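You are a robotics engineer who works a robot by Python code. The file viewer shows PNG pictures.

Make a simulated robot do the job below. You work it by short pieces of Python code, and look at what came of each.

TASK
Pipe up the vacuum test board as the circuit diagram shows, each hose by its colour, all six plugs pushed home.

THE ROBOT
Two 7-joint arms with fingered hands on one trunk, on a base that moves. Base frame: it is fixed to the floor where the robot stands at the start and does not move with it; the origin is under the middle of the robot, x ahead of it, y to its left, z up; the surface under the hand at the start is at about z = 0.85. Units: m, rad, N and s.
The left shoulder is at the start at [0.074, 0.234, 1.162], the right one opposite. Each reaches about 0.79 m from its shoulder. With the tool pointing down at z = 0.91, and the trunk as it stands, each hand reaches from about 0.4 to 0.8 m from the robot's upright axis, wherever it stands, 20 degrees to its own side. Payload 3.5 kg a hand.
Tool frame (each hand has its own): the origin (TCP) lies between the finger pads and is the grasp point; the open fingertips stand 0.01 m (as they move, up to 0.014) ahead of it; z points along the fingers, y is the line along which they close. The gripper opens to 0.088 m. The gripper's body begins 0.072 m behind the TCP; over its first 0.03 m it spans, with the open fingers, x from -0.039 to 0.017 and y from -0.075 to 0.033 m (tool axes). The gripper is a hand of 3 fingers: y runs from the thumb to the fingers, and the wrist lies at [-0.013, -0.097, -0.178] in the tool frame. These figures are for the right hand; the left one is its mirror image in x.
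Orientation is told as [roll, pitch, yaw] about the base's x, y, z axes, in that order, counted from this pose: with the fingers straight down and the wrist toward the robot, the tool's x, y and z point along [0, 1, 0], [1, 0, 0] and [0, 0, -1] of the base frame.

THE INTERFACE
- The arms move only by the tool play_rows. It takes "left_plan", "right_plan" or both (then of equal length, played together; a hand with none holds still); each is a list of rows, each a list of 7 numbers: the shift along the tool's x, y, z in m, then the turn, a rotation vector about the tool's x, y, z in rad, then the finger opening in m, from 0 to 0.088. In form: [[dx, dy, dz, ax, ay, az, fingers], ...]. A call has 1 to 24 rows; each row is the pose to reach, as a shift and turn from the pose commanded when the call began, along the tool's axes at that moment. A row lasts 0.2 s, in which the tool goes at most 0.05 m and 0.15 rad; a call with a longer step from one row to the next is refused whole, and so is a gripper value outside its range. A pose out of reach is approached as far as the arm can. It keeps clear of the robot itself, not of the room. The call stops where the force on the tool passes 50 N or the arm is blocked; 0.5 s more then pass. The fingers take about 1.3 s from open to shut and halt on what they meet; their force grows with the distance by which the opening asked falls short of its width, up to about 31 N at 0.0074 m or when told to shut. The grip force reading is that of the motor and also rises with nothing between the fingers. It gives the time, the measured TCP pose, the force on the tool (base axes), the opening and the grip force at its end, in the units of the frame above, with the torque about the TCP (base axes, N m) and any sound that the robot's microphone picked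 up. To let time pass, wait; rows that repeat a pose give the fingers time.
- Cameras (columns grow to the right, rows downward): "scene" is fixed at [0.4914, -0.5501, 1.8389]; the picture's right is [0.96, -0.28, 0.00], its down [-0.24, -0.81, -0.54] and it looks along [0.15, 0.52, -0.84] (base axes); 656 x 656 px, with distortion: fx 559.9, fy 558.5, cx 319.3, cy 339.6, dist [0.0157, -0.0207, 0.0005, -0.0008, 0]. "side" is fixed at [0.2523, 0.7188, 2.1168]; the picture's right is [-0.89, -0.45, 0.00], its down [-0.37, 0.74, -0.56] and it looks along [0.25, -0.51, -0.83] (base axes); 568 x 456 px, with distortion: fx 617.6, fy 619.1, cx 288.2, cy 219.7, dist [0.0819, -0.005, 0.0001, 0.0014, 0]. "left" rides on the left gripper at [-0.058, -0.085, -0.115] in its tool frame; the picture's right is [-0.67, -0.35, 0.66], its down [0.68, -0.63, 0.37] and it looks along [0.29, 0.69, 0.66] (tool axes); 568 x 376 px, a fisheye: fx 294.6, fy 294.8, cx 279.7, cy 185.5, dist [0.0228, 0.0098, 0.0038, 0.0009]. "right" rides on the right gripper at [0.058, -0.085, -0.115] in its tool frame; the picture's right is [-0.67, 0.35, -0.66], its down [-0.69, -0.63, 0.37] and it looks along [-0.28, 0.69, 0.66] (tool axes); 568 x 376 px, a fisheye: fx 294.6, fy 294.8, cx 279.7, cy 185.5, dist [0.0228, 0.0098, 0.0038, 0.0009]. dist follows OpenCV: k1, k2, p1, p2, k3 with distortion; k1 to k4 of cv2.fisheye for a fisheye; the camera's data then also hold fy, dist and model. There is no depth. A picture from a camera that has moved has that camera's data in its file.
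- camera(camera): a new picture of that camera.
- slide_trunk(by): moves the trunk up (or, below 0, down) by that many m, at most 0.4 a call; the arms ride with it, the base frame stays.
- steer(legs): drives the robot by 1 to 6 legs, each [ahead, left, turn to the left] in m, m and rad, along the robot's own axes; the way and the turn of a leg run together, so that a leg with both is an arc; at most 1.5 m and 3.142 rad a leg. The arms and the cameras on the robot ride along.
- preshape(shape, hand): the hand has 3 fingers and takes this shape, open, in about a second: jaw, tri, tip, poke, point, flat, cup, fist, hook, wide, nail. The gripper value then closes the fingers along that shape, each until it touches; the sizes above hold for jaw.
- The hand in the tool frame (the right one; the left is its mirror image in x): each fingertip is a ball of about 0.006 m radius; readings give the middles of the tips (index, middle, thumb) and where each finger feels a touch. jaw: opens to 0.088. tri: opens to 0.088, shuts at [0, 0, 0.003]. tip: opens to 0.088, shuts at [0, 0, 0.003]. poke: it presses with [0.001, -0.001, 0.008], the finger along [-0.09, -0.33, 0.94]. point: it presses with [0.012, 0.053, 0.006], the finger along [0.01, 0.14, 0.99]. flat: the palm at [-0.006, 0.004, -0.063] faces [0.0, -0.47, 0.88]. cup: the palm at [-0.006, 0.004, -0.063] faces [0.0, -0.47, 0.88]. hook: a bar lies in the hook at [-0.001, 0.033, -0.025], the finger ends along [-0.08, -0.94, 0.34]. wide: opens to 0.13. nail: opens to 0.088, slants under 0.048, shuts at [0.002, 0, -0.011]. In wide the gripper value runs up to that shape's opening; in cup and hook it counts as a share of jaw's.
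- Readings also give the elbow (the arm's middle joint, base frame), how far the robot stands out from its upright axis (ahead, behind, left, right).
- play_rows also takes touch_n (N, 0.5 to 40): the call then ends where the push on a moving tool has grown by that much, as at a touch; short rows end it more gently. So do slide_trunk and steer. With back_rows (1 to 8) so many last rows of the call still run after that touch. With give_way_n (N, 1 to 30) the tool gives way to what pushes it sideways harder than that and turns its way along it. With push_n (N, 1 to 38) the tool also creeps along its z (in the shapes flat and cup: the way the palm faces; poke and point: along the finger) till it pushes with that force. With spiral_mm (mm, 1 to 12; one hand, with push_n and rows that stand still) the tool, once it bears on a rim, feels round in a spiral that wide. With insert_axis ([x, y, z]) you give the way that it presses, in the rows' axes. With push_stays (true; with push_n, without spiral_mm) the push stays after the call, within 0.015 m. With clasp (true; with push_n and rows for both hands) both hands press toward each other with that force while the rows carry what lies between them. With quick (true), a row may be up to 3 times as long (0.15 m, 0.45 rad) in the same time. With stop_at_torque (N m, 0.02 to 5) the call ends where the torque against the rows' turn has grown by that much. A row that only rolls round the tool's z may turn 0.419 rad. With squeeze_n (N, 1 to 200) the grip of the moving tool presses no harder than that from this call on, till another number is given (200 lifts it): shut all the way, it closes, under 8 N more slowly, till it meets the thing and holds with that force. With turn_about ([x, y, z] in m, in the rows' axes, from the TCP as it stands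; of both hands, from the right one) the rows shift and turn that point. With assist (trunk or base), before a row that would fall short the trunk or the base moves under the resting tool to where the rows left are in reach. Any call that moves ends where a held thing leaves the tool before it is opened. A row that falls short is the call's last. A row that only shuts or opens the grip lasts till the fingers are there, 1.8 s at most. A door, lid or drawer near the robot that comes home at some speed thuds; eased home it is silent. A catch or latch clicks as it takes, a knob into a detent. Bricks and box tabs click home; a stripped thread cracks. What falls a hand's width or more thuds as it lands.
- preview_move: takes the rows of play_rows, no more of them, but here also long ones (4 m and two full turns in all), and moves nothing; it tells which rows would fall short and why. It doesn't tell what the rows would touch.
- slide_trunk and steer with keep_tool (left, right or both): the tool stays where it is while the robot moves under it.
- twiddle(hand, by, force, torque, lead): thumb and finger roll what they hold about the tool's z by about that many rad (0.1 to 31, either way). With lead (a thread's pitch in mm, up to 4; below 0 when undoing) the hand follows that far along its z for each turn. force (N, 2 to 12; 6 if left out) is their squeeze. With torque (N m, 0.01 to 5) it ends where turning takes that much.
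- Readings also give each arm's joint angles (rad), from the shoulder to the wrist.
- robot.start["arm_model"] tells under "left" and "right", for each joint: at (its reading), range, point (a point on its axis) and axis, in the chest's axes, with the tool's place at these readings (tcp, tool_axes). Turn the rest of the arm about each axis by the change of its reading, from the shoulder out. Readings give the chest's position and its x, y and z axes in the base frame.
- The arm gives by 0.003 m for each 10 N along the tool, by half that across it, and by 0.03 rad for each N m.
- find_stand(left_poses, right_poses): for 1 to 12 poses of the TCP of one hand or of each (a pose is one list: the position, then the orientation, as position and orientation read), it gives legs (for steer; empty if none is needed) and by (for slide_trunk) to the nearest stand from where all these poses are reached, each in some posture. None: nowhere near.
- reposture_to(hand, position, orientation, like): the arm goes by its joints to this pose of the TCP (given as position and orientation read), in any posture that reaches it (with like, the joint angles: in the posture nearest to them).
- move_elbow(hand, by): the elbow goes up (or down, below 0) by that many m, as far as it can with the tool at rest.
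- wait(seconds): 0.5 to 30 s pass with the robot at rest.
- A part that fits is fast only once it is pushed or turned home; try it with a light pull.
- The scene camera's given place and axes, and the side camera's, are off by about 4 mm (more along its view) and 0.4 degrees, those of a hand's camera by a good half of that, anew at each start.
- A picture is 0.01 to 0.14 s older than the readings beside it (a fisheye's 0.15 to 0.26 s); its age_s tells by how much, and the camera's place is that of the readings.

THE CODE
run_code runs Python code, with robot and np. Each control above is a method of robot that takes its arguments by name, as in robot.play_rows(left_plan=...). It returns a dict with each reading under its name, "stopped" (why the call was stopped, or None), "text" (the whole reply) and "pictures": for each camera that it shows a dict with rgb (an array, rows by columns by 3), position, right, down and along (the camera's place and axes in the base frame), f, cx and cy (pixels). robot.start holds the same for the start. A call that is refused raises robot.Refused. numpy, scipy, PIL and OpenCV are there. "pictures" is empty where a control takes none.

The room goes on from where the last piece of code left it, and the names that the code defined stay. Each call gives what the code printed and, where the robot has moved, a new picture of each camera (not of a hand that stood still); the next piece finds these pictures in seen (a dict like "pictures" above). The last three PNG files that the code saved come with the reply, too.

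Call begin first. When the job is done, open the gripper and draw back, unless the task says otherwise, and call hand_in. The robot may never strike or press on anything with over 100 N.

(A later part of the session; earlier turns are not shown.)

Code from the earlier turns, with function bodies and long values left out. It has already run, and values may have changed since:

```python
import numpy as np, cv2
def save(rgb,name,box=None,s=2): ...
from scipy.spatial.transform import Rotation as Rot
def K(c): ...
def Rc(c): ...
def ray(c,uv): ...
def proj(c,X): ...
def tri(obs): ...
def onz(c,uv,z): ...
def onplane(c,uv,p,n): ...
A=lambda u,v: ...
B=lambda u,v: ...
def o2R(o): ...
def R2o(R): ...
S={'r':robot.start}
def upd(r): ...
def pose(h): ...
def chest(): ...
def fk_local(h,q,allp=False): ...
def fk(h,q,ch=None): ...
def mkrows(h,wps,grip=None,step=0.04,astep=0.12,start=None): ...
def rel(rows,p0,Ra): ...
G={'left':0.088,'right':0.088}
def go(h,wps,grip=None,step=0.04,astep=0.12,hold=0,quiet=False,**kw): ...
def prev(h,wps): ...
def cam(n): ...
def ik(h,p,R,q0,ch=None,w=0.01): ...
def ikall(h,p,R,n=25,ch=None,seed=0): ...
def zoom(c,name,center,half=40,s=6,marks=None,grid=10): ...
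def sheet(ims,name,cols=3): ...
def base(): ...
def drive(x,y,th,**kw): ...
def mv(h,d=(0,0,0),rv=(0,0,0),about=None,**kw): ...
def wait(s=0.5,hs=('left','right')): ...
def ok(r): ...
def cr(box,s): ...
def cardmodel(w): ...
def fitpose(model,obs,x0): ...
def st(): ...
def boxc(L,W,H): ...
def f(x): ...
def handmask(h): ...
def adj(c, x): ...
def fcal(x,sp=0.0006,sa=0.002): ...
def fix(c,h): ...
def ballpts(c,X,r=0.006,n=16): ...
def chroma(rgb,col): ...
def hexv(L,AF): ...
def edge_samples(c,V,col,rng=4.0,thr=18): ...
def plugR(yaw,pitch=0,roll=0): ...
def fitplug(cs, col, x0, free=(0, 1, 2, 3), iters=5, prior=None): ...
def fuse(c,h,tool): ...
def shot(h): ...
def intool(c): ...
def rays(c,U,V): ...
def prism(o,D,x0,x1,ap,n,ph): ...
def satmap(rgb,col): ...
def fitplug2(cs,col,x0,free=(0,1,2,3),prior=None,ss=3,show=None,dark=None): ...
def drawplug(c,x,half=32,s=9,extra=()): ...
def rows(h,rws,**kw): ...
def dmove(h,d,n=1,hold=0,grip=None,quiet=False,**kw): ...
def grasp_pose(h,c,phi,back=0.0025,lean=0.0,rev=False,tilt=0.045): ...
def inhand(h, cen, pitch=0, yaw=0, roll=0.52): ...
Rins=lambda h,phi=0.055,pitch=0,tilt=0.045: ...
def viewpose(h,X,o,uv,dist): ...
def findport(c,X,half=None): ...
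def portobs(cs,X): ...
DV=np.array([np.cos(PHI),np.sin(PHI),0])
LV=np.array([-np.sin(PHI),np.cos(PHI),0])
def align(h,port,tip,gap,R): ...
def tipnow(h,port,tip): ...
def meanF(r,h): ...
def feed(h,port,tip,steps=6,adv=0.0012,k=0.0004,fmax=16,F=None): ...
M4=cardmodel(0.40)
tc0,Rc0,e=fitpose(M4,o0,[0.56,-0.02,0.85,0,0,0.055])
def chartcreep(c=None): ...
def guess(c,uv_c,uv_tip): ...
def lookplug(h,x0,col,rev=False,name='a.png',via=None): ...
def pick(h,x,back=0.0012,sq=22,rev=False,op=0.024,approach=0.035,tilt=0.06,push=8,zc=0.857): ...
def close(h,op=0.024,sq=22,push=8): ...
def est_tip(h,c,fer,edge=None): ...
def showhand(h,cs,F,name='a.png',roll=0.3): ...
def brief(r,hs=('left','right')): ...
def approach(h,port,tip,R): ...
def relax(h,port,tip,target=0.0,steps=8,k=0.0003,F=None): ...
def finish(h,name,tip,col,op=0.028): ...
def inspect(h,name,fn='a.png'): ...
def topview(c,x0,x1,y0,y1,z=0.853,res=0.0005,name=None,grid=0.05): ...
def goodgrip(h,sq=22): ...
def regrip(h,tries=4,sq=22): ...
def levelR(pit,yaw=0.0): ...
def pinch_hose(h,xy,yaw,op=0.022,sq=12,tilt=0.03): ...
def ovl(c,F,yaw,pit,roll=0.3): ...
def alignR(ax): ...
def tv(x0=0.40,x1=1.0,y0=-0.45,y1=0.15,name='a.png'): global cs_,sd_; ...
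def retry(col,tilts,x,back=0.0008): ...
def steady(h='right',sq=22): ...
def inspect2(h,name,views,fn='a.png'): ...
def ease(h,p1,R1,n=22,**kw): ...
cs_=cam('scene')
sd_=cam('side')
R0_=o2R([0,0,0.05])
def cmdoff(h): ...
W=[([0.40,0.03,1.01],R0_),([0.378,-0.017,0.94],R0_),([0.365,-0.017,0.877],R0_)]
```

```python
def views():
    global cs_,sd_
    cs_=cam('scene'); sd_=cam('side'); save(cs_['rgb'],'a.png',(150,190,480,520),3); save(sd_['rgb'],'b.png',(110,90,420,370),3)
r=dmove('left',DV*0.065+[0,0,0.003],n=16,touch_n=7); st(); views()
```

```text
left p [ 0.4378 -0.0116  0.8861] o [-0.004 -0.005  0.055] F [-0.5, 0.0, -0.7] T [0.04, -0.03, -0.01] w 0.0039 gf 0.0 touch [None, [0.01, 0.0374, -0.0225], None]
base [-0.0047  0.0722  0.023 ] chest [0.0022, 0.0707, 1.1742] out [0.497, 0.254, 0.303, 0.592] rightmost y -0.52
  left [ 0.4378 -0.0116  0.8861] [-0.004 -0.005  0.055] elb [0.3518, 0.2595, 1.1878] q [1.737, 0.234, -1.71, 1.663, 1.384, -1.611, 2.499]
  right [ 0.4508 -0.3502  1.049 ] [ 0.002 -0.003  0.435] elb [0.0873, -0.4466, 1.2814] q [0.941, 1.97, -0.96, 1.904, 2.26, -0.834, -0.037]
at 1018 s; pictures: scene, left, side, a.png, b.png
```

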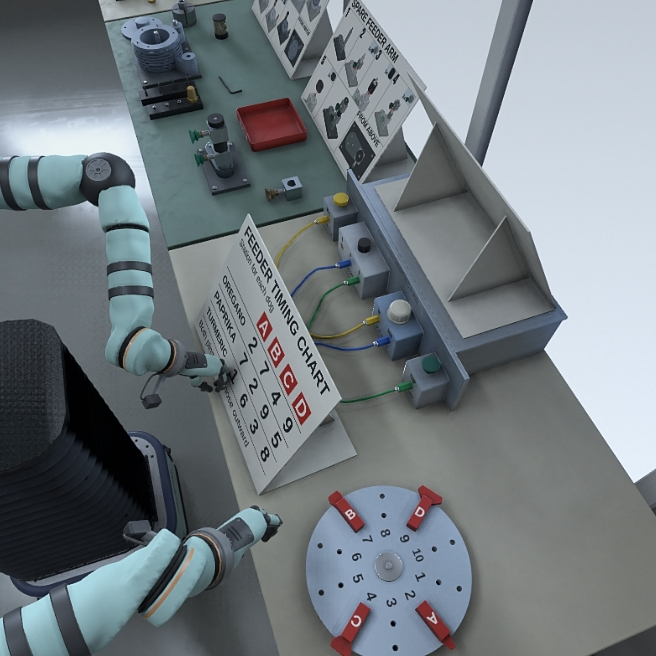

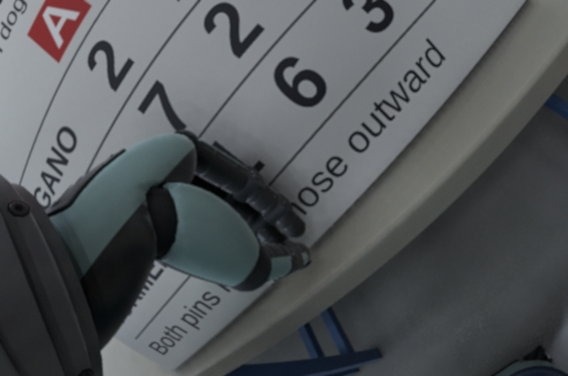

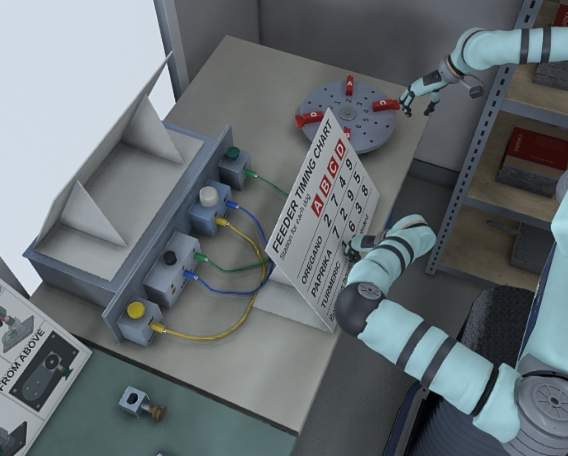

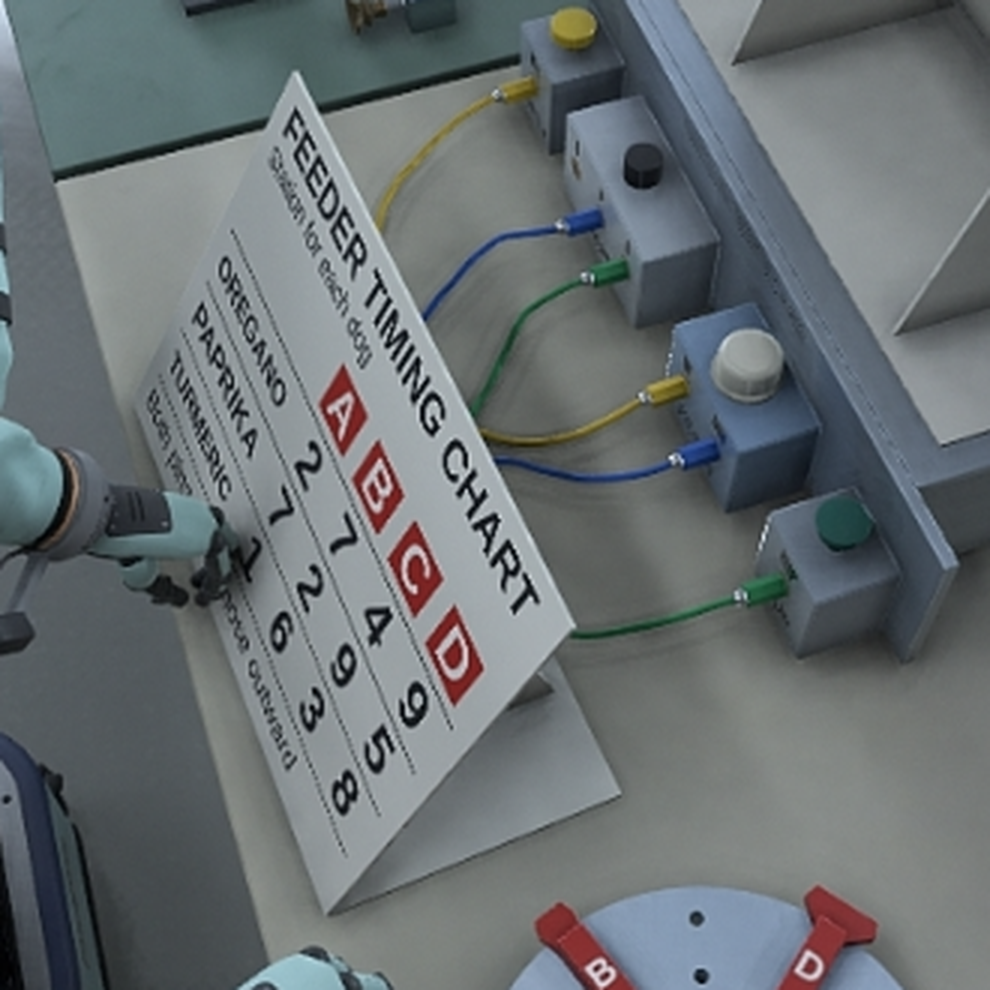

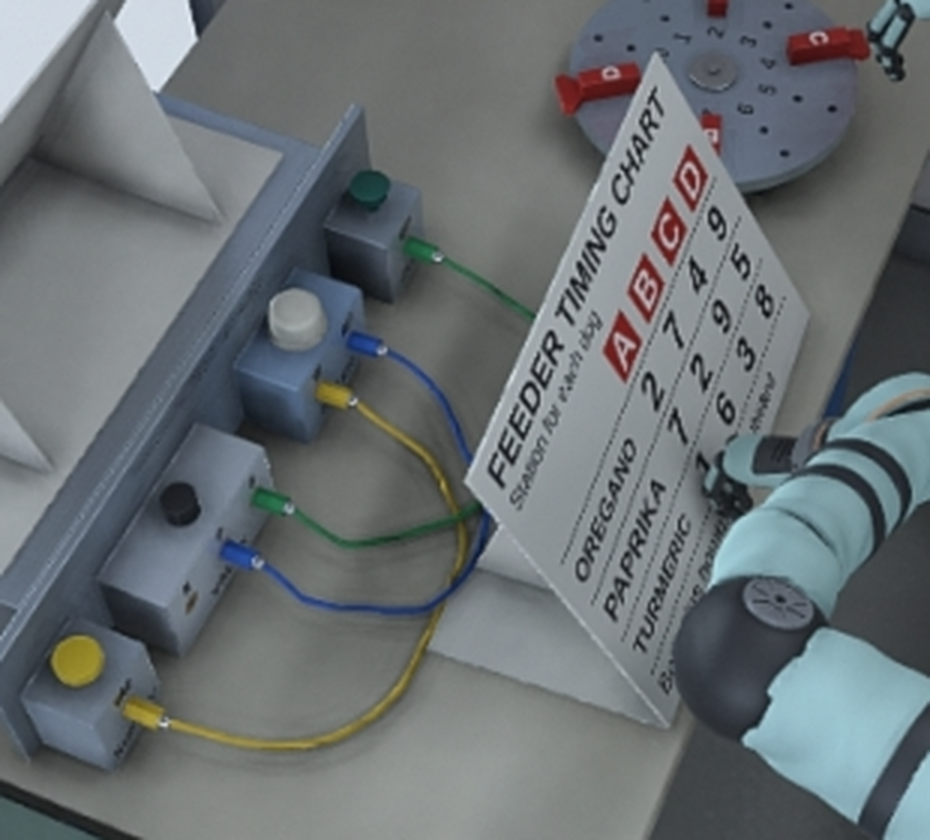

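```python
def chartfit(sc,sdp=()):
    obs=[(cs_,k,uv) for k,uv in sc.items()]+[(sd_,k,uv) for k,uv in dict(sdp).items()]
    t,R,e=fitpose(M4,obs,[0.45,-0.03,0.85,0,0,0.1]); eu=Rot.from_matrix(R).as_euler('xyz')
    cen=np.array([0.095,0,0.08]); d=(R@cen+t)-(Rc0@cen+tc0)
    print('t',t,'euler',eu,'rms',round(e,2),'offset of middle DV,LV,z',np.array([d@DV,d@LV,d[2]]),'front edge',np.array([(t-tc0)@DV,(t-tc0)@LV])); return t,R
chartfit({'TL':(248.5,213.5),'TR':(341.3,399.8),'BR':(260,494.3),'FR':(357,454.7)},{'TR':(328.3,107.3),'TL':(265.5,251),'BL':(332.5,332.3),'BR':(379,195)})
```

```text
t [ 0.4477 -0.031   0.8492] euler [0.0056 0.0029 0.1278] rms 1.62 offset of middle DV,LV,z [-0.1104  0.0028 -0.0004] front edge [-0.1096 -0.0034]
at 1018 s; pictures: none, as the robot has not moved
```

```python
r=dmove('left',-DV*0.012,n=2,quiet=True)
r=dmove('left',LV*0.022+[0,0,-0.01],n=4,touch_n=4)
r=dmove('left',DV*0.058,n=15,touch_n=6); st(); views()
```

```text
left p [0.4263 0.0101 0.8734] o [-0.004 -0.005  0.055] F [0.3, -0.3, 0.7] T [0.0, -0.01, -0.01] w 0.0039 gf 0.0 touch None
left p [0.4826 0.013  0.8829] o [-0.003 -0.006  0.054] F [-1.9, -1.7, 0.9] T [0.04, -0.06, -0.02] w 0.0038 gf 0.2 touch [None, [0.0107, 0.0382, -0.022], None]
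base [-0.0047  0.0722  0.023 ] chest [0.0016, 0.0706, 1.1738] out [0.527, 0.254, 0.299, 0.592] rightmost y -0.52
  left [0.4826 0.013  0.8829] [-0.003 -0.006  0.054] elb [0.3529, 0.2806, 1.18] q [1.693, 0.309, -1.702, 1.585, 1.321, -1.506, 2.332]
  right [ 0.4507 -0.3504  1.0489] [ 0.002 -0.003  0.433] elb [0.0873, -0.4466, 1.2814] q [0.941, 1.97, -0.96, 1.904, 2.262, -0.834, -0.037]
at 1024 s; pictures: scene, left, side, a.png, b.png
```

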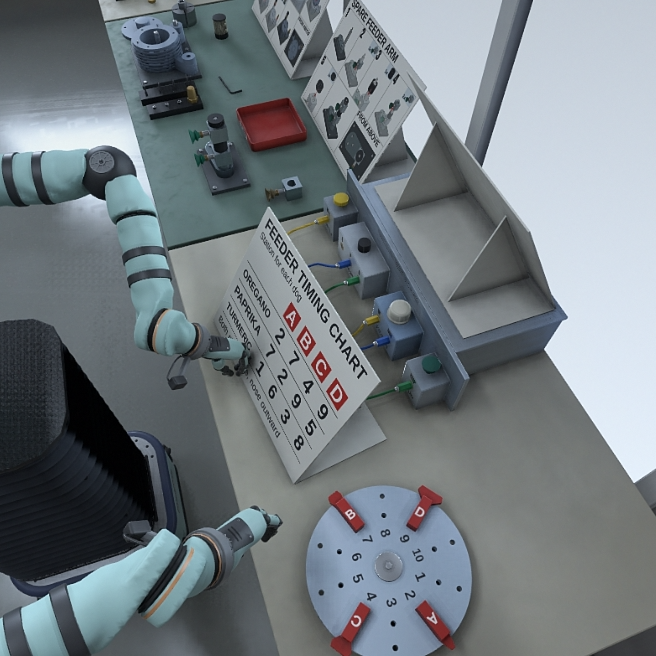

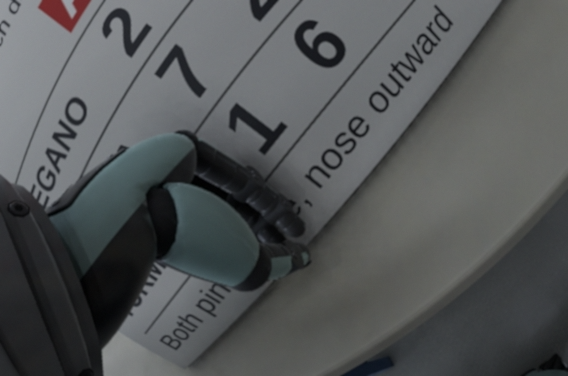

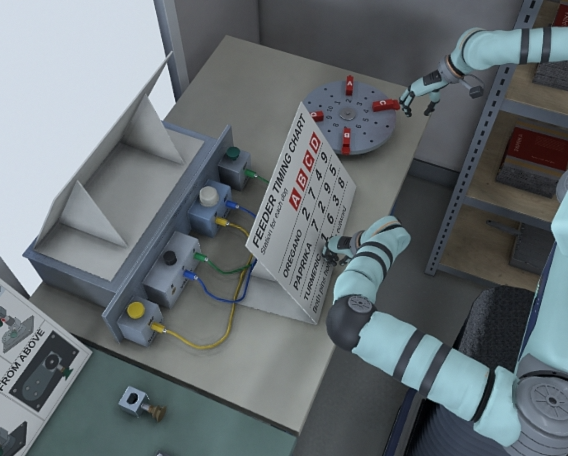

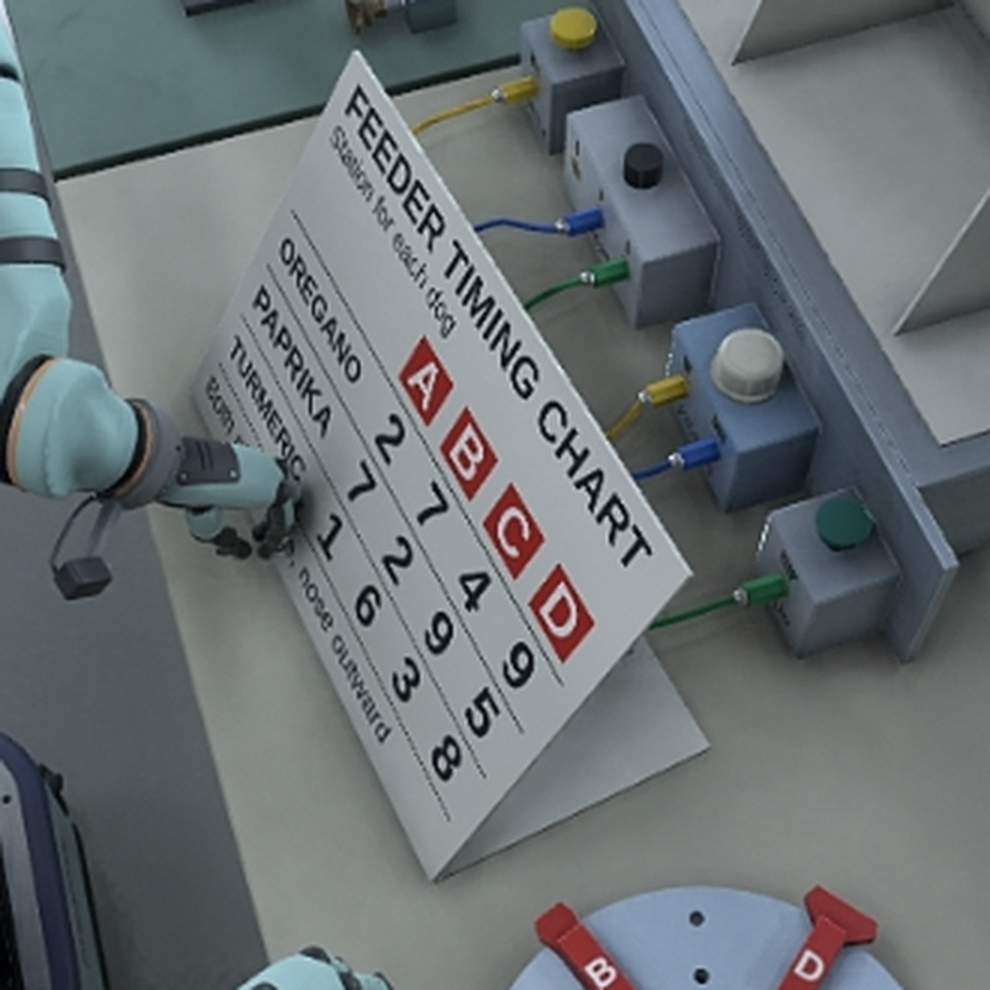

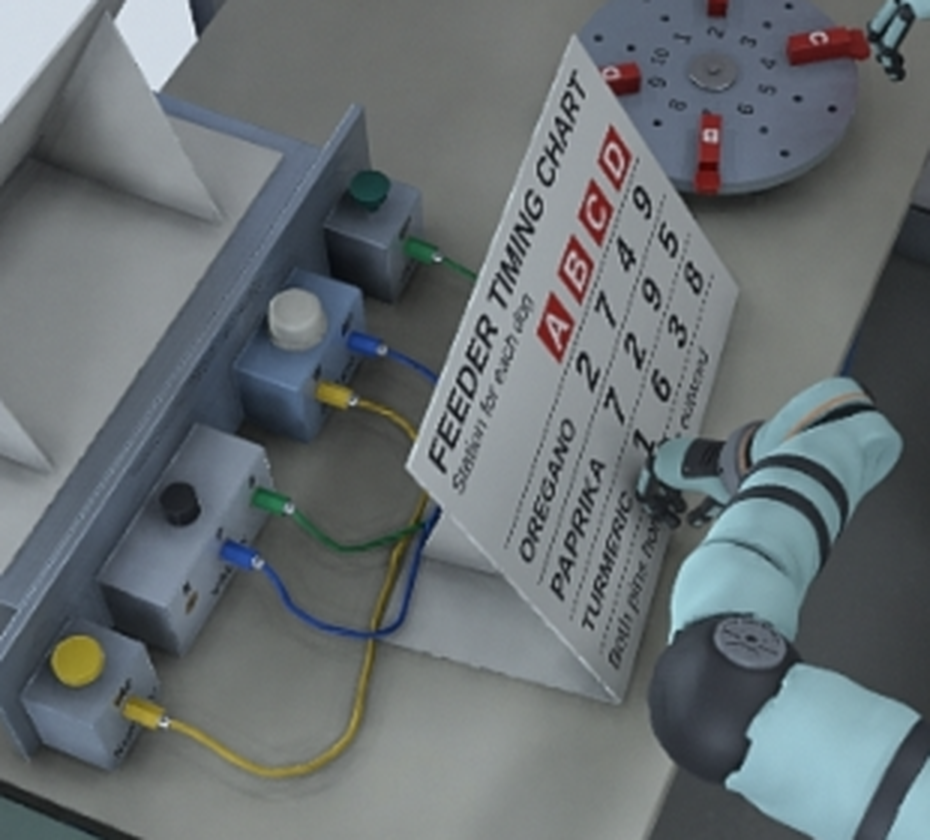

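```python
t,R=chartfit({'TL':(269,207),'TR':(380.5,381.5),'BR':(295,483.5),'FR':(386.5,439)},{'TR':(301.5,101.5),'TL':(245.3,245),'BL':(316.5,324.3),'BR':(356,186)})
for k in M4: print(k,R@np.array(M4[k])+t)
r=wait(0.6,('left',))
```

```text
t [ 0.5001 -0.0318  0.8503] euler [0.0033 0.0055 0.1882] rms 1.69 offset of middle DV,LV,z [-0.0585  0.0048  0.0004] front edge [-0.0573 -0.0073]
TR [ 0.6864 -0.2008  1.1088]
TL [0.6116 0.1921 1.1102]
BR [ 0.5375 -0.2283  0.8517]
BL [0.4627 0.1646 0.853 ]
FR [ 0.7261 -0.1924  0.8506]
FL [0.6513 0.2005 0.8519]
left meanF [-1.41, -0.87, 1.1] T [0.03, -0.12, 0.0] w 0.0038 touch [None, [0.0103, 0.0383, -0.0222], None]
at 1025 s; pictures: scene, side
```

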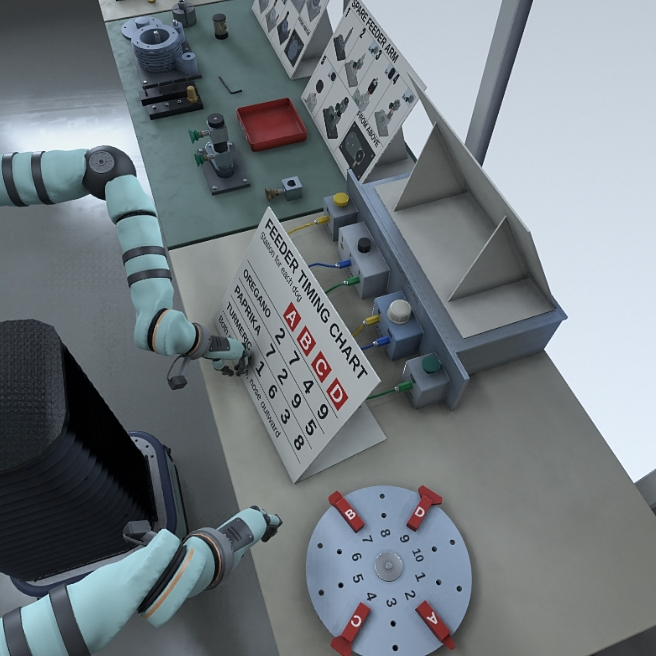

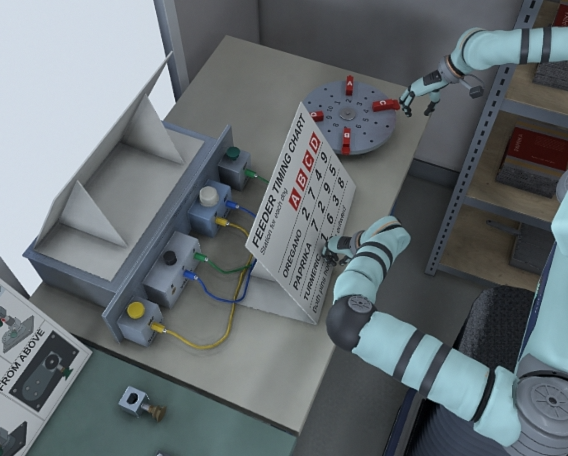

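```python
r=dmove('left',-DV*0.035,n=4,quiet=True)
r=dmove('left',LV*0.085+[0,0,-0.006],n=8,touch_n=4)
r=dmove('left',DV*0.05,n=13,touch_n=6); r=wait(0.5,('left',)); st(); views()
```

```text
left p [0.4428 0.0952 0.8712] o [-0.003 -0.006  0.054] F [0.9, 0.1, -1.0] T [-0.01, 0.0, 0.02] w 0.0044 gf 0.1 touch None
left p [0.4925 0.1007 0.8777] o [-0.003 -0.008  0.053] F [-1.2, -0.1, 0.8] T [0.01, -0.05, 0.02] w 0.0044 gf 0.1 touch [None, [0.0087, 0.0378, -0.0218], None]
left meanF [-1.37, -0.64, 0.63] T [0.05, -0.05, -0.04] w 0.0043 touch [None, [0.0112, 0.0389, -0.0222], None]
base [-0.0047  0.0722  0.023 ] chest [0.0014, 0.0712, 1.1757] out [0.54, 0.254, 0.338, 0.591] rightmost y -0.519
  left [0.4924 0.1004 0.8778] [-0.003 -0.008  0.053] elb [0.3531, 0.3642, 1.1914] q [1.648, 0.564, -1.751, 1.78, 1.204, -1.422, 2.293]
  right [ 0.4507 -0.3505  1.049 ] [ 0.002 -0.003  0.433] elb [0.0873, -0.4466, 1.2814] q [0.939, 1.97, -0.963, 1.902, 2.26, -0.833, -0.04]
at 1033 s; pictures: scene, left, side, a.png, b.png
```

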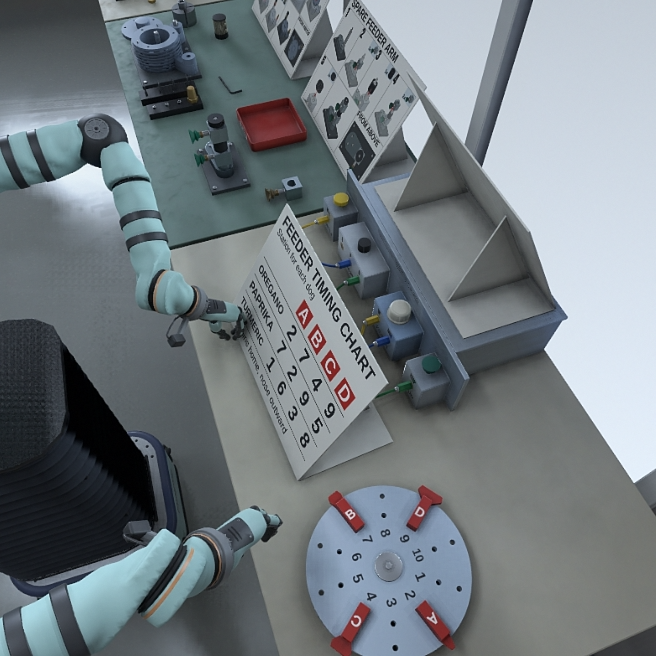

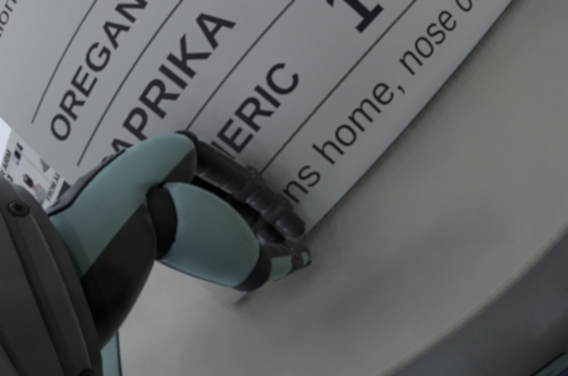

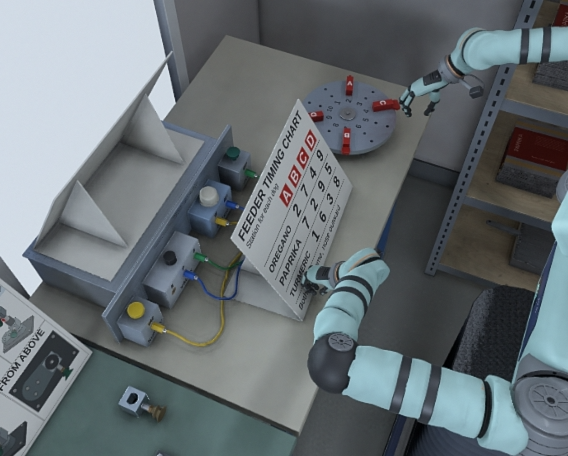

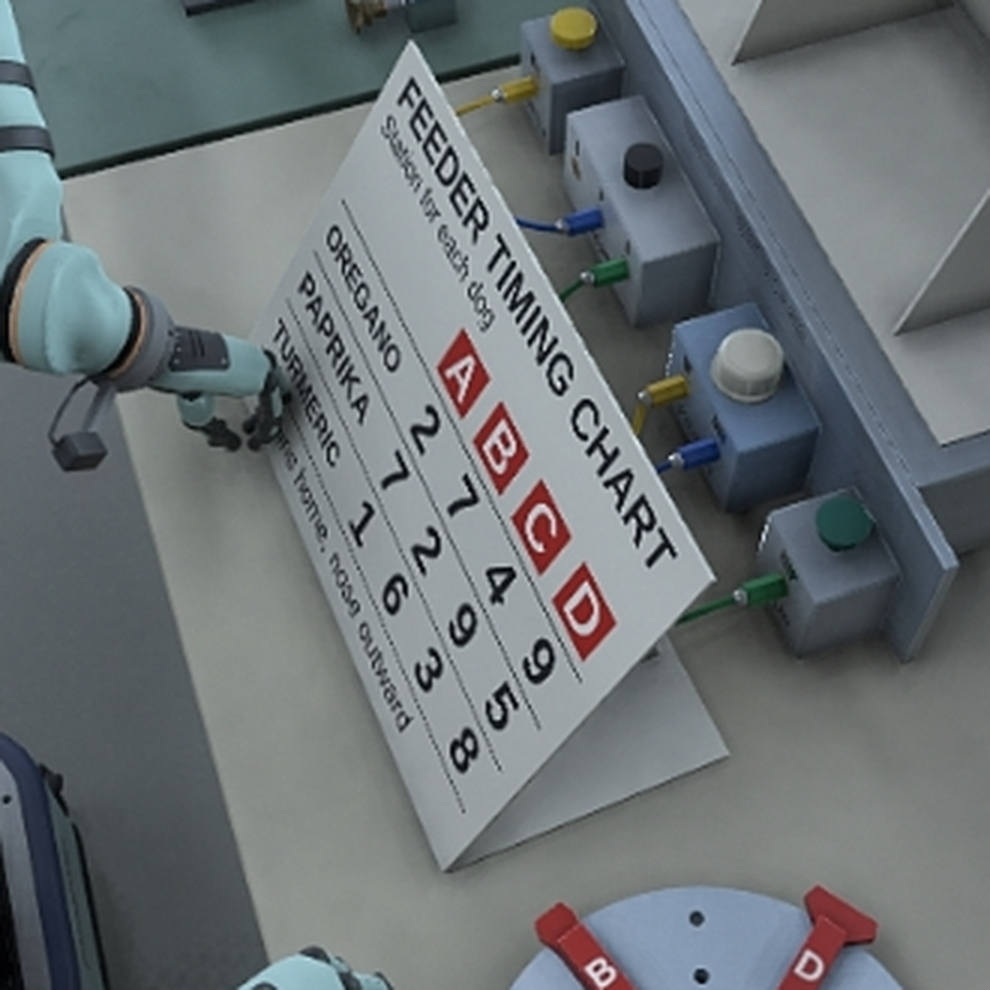

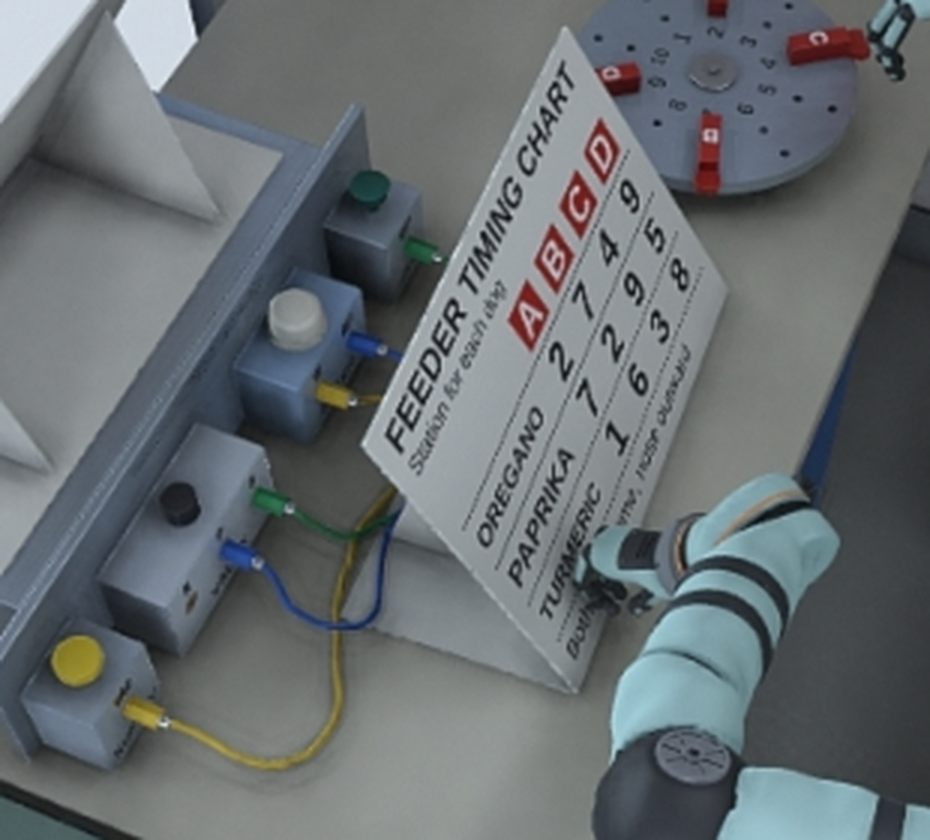

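```python
t,R=chartfit({'TL':(287.5,203.3),'TR':(388.5,383.2),'BR':(298.3,480),'FR':(392.7,442)},{'TR':(298,98.3),'TL':(230.3,237.7),'BL':(302,321),'BR':(352.7,186.3)})
for k in M4: print(k,R@np.array(M4[k])+t)
```

```text
t [ 0.5196 -0.026   0.8512] euler [0.0058 0.0114 0.1277] rms 1.69 offset of middle DV,LV,z [-0.0376  0.0036  0.0007] front edge [-0.0375 -0.0025]
TR [ 0.6969 -0.2064  1.1083]
TL [0.646  0.1904 1.1106]
BR [ 0.5451 -0.2244  0.852 ]
BL [0.4942 0.1724 0.8543]
FR [ 0.7355 -0.1999  0.8498]
FL [0.6846 0.1968 0.8522]
at 1033 s; pictures: none, as the robot has not moved
```

```python
r=dmove('left',DV*0.022,n=8,touch_n=4); r=wait(0.5,('left',))
r=dmove('left',-DV*0.04+[0,0,0.01],n=5); r=wait(1.0,()); st(); views()
```

```text
left p [0.5152 0.1002 0.8816] o [-0.003 -0.008  0.053] F [-1.5, -1.3, 2.1] T [0.06, -0.06, -0.01] w 0.0048 gf 0.1 touch [None, [0.009, 0.0391, -0.0215], None]
left meanF [-1.62, -0.78, 1.24] T [0.04, -0.11, -0.01] w 0.004 touch [None, [0.01, 0.0383, -0.0215], None]
left p [0.4748 0.0966 0.8876] o [-0.003 -0.008  0.053] F [0.2, -0.3, -0.1] T [0.02, 0.0, -0.02] w 0.0044 gf 0.0 touch None
base [-0.0047  0.0722  0.023 ] chest [0.0018, 0.0715, 1.1756] out [0.521, 0.254, 0.339, 0.591] rightmost y -0.519
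  left [0.475  0.0965 0.8875] [-0.002 -0.005  0.054] elb [0.3509, 0.3611, 1.2004] q [1.679, 0.574, -1.759, 1.861, 1.232, -1.47, 2.365]
  right [ 0.4509 -0.3502  1.049 ] [ 0.002 -0.003  0.433] elb [0.0901, -0.4467, 1.2854] q [0.939, 1.97, -0.963, 1.904, 2.262, -0.831, -0.04]
at 1038 s; pictures: scene, left, side, a.png, b.png
```

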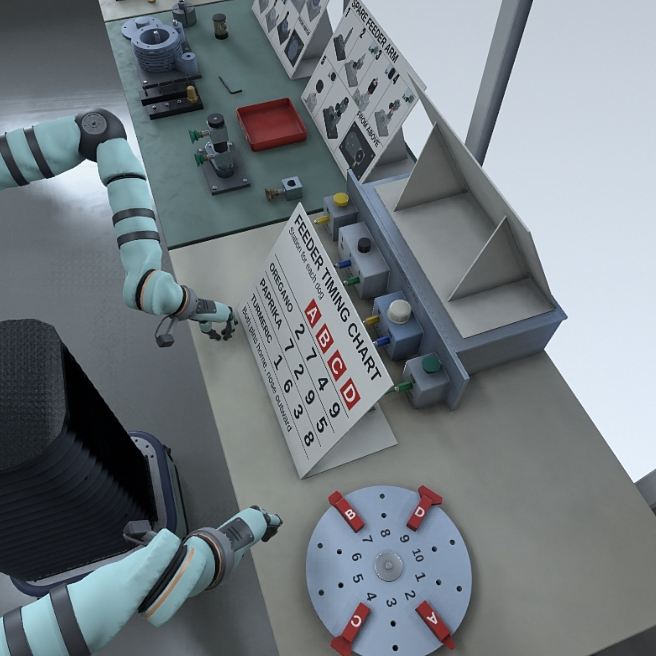

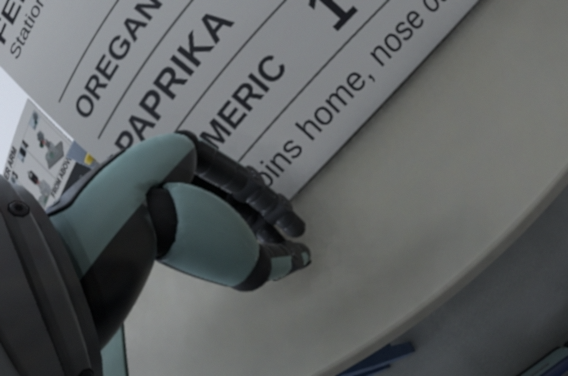

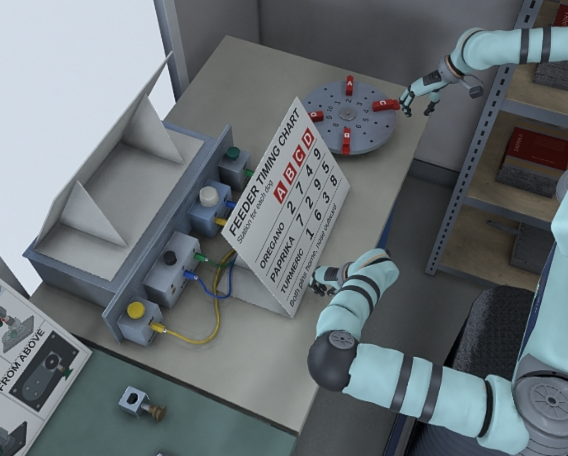

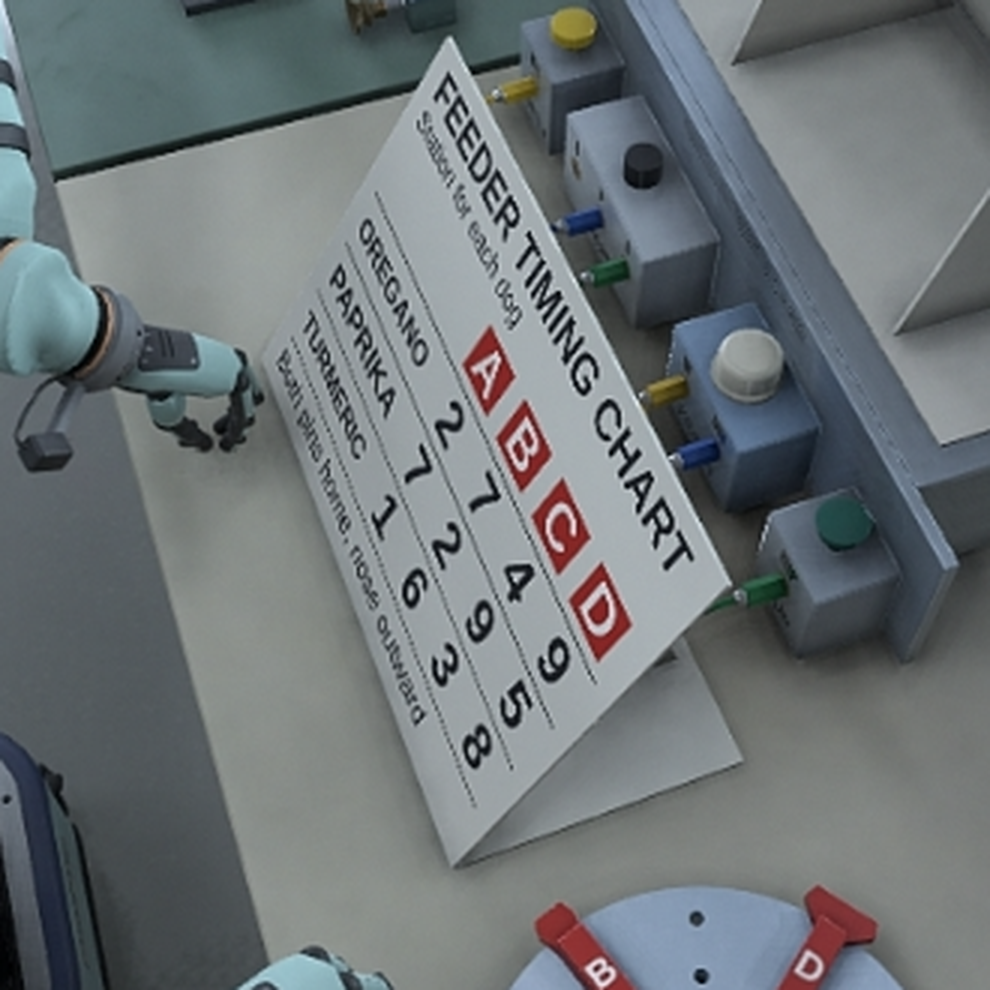

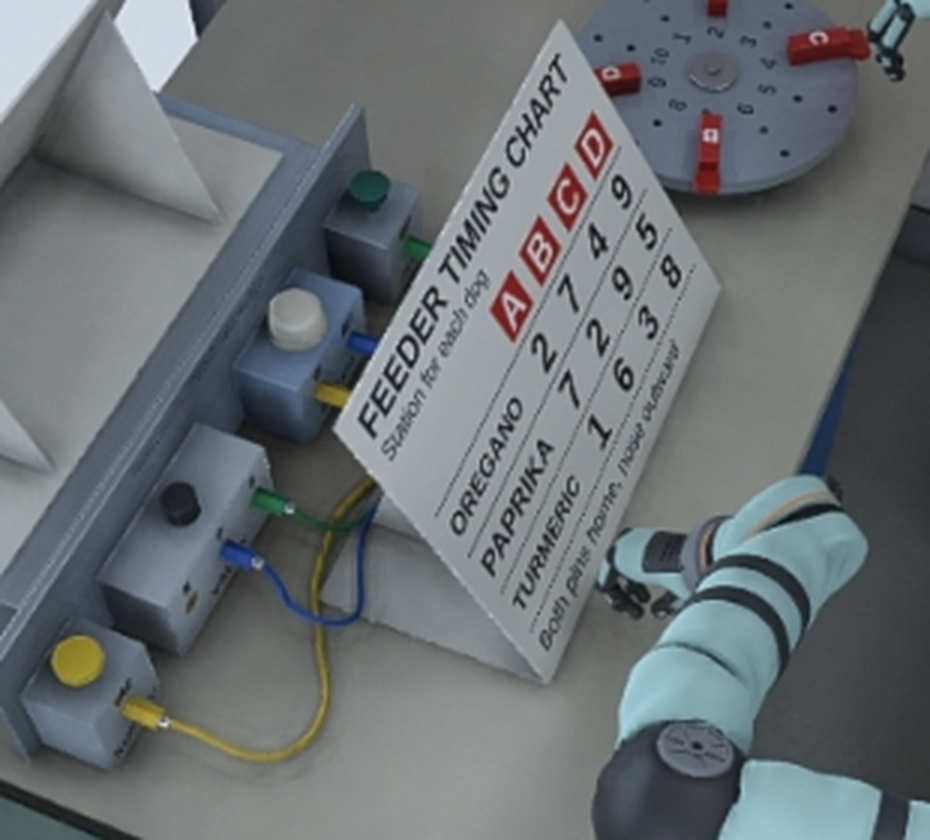

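```python
t,R=chartfit({'TL':(299.3,202),'TR':(394,386),'BR':(301.5,479),'FR':(397.5,444.3)},{'TR':(296.3,96.3),'TL':(221.3,234.3),'BL':(292,318.3),'BR':(350.5,186.3)})
for k in M4: print(k,R@np.array(M4[k])+t,round(float(np.linalg.norm(R@np.array(M4[k])+t-(Rc0@np.array(M4[k])+tc0))),3))
W=[([0.46,0.14,0.97],o2R([0,0,0])),([0.46,0.28,1.06],o2R([0,0,-0.3])),([0.47,0.38,1.10],o2R([0,0,-0.6]))]
prev('left',W)
r=ok(go('left',W,step=0.02,grip=0.028,hold=1)); st(); print(cmdoff('left'))
```

```text
t [ 0.5339 -0.024   0.8486] euler [0.0041 0.0087 0.0887] rms 1.83 offset of middle DV,LV,z [-0.0233  0.0012 -0.0016] front edge [-0.0231 -0.0014]
TR [ 0.7034 -0.2108  1.1065] 0.019
TL [0.6679 0.1876 1.1081] 0.029
BR [ 0.5517 -0.2232  0.8498] 0.018
BL [0.5162 0.1752 0.8514] 0.028
FR [ 0.7429 -0.2062  0.8481] 0.018
FL [0.7075 0.1922 0.8498] 0.029
every row is in reach
left fingertips at the last pose, as now bent (base frame): [[0.438, 0.372, 1.094], [0.446, 0.383, 1.095], [0.428, 0.384, 1.096]]
left p [0.4347 0.378  1.0968] o [ 0.094  0.028 -0.587] F [0.5, -0.1, -0.5] T [0.01, 0.02, 0.03] w 0.0294 gf 0.0 touch None
base [-0.0047  0.0722  0.023 ] chest [0.0016, 0.0734, 1.1763] out [0.498, 0.254, 0.586, 0.59] rightmost y -0.518
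  left [0.4347 0.378  1.0968] [ 0.094  0.028 -0.587] elb [0.1133, 0.5871, 1.2897] q [1.82, 1.763, -1.553, 2.136, 2.007, -1.051, 0.419]
  right [ 0.451  -0.3496  1.0491] [ 0.002 -0.003  0.435] elb [0.0876, -0.4496, 1.2828] q [0.937, 1.965, -0.965, 1.899, 2.26, -0.831, -0.042]
every row is in reach
left fingertips at the last pose, as now bent (base frame): [[0.448, 0.364, 1.093], [0.456, 0.376, 1.095], [0.417, 0.391, 1.096]]
[0.0003 0.0005 0.0012]
at 1043 s; pictures: scene, left, side
```

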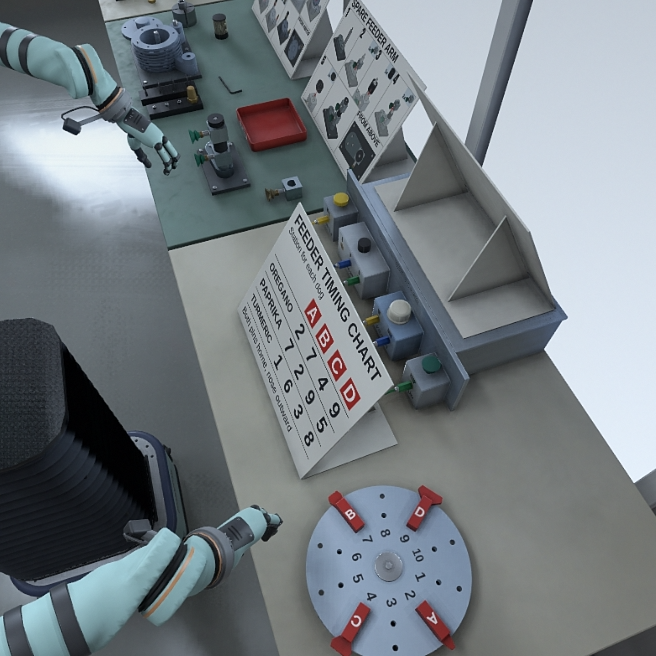

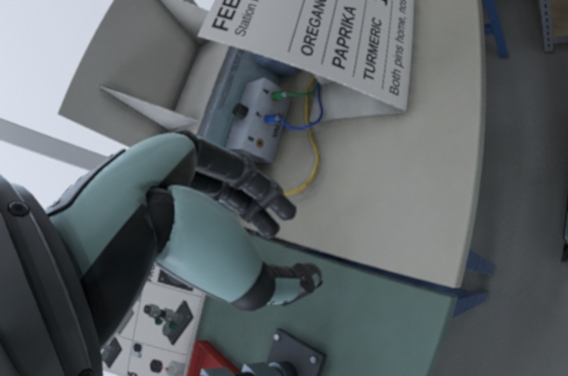

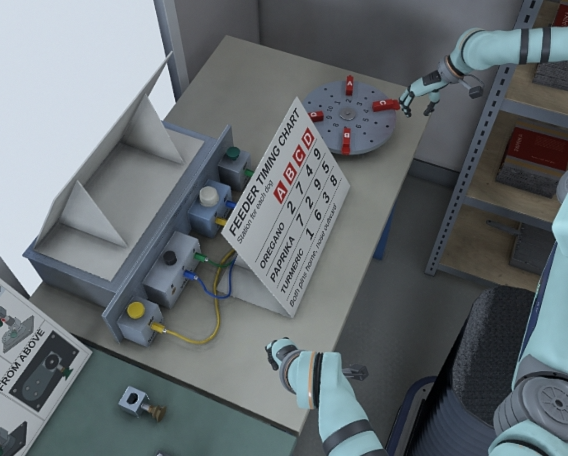

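```python
q=S['r']['left_joint angles']
r=upd(robot.reposture_to(hand='left',position=[0.46,0.38,1.12],orientation=[0,0,-0.6],like=q)); print(r['stopped']); st()
p0,R0=pose('left')
r=prev('left',[(p0+[0.1,0,0],R0)]); print(np.array(S['r']['left_fingertips'])@R0.T+p0+[0.1,0,0])
r=prev('left',[(p0+[0,0,0.1],R0)]); print(np.array(S['r']['left_fingertips'])@R0.T+p0+[0,0,0.1])
```

```text
None
base [-0.0047  0.0722  0.023 ] chest [0.0008, 0.0721, 1.1769] out [0.524, 0.254, 0.581, 0.59] rightmost y -0.518
  left [0.4592 0.3801 1.1205] [ 0.006  0.003 -0.601] elb [0.1345, 0.5822, 1.2885] q [1.728, 1.7, -1.415, 1.963, 2.196, -1.103, 0.3]
  right [ 0.451  -0.3487  1.05  ] [ 0.    -0.003  0.435] elb [0.088, -0.4472, 1.2822] q [0.937, 1.965, -0.965, 1.901, 2.258, -0.829, -0.042]
every row is in reach
left fingertips at the last pose, as now bent (base frame): [[0.562, 0.432, 1.122], [0.562, 0.446, 1.121], [0.521, 0.437, 1.124]]
[[0.5716 0.3653 1.1146]
 [0.5802 0.3771 1.1152]
 [0.5414 0.3925 1.1218]]
every row is in reach
left fingertips at the last pose, as now bent (base frame): [[0.467, 0.384, 1.216], [0.467, 0.398, 1.214], [0.426, 0.39, 1.217]]
[[0.4716 0.3653 1.2146]
 [0.4802 0.3771 1.2152]
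 [0.4414 0.3925 1.2218]]
at 1044 s; pictures: scene, left, side
```

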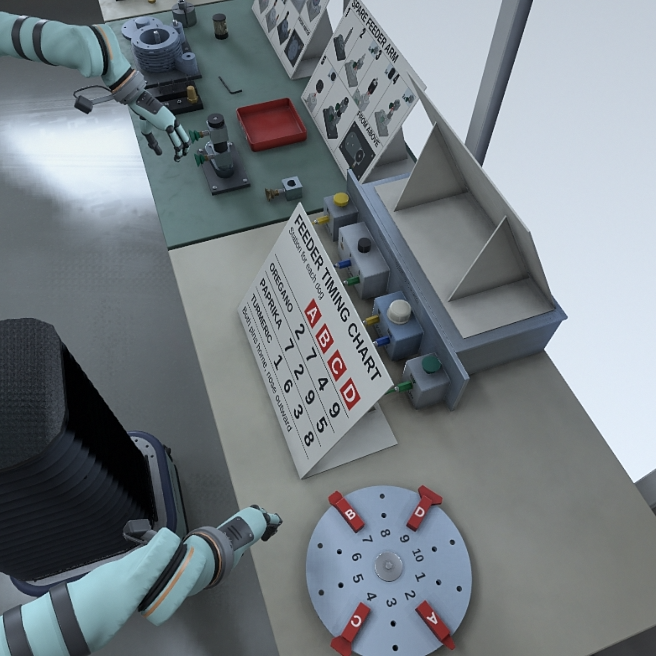

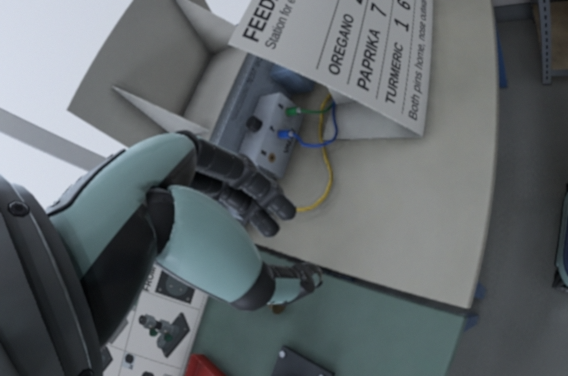

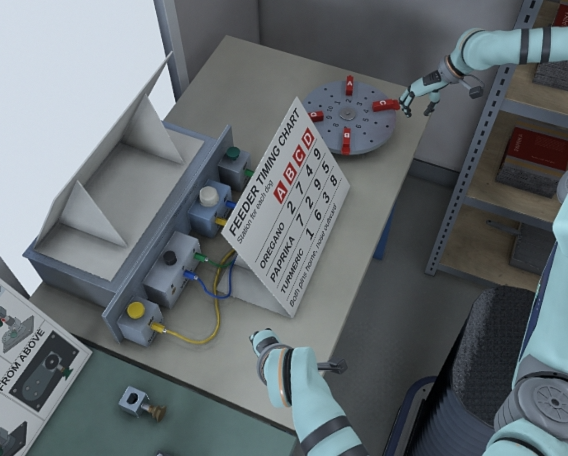

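```python
print(R0)
R0=np.array([[0,1,0],[1,0,0],[0,0,-1.]])
pp,RR=pose('left'); print(np.array(seen['left']['position']), pp+RR@np.array([-0.058,-0.085,-0.115]))
r=prev('left',[(pp+[0.1,0,0],RR)]); print(np.array(S['r']['left_fingertips'])@RR.T+pp+[0.1,0,0])
```

```text
[[ 0.5719  0.8107 -0.1255]
 [ 0.8203 -0.5643  0.0935]
 [ 0.005  -0.1564 -0.9877]]
[0.3559 0.3797 1.2338] [0.3562 0.3796 1.2354]
every row is in reach
left fingertips at the last pose, as now bent (base frame): [[0.574, 0.365, 1.117], [0.582, 0.376, 1.117], [0.543, 0.392, 1.118]]
[[0.5722 0.365  1.1175]
 [0.5807 0.3769 1.1182]
 [0.5414 0.3923 1.1185]]
at 1044 s; pictures: scene, side
```

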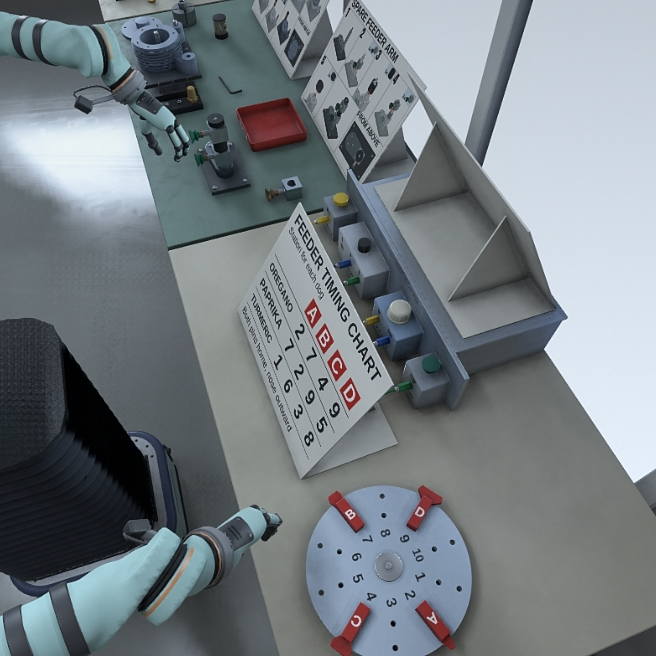

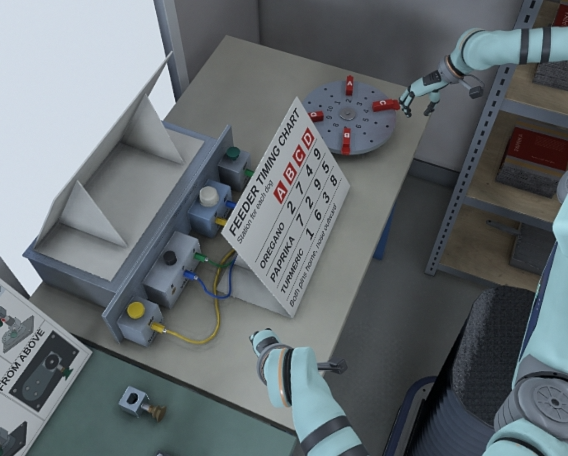

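```python
r=drive(0.15,0.08,0.04,touch_n=12); st()
WL=[([0.68,0.39,1.04],o2R([0,0,-0.9])),([0.72,0.38,0.99],o2R([0,0,-1.1]))]
WR=[([0.70,-0.31,1.03],o2R([0,0,0.8])),([0.79,-0.25,0.98],o2R([0,0,1.15]))]
prev('left',WL); prev('right',WR)
```

```text
base [0.149, 0.0844, 0.049] None chest [0.1547, 0.0809, 1.1775]
base [0.149  0.0844 0.049 ] chest [0.1547, 0.0809, 1.1775] out [0.525, 0.248, 0.581, 0.59] rightmost y -0.506
  left [0.6096 0.3977 1.1205] [-0.004  0.004 -0.581] elb [0.2803, 0.5927, 1.2867] q [1.726, 1.7, -1.415, 1.96, 2.206, -1.1, 0.293]
  right [ 0.6131 -0.3331  1.0487] [ 0.001 -0.003  0.45 ] elb [0.25, -0.4379, 1.2824] q [0.937, 1.965, -0.965, 1.901, 2.258, -0.829, -0.044]
every row is in reach
left fingertips at the last pose, as now bent (base frame): [[0.724, 0.358, 0.987], [0.737, 0.365, 0.987], [0.71, 0.397, 0.988]]
every row is in reach
right fingertips at the last pose, as now bent (base frame): [[0.793, -0.228, 0.978], [0.807, -0.234, 0.978], [0.781, -0.268, 0.979]]
at 1047 s; pictures: scene, right, left, side
```

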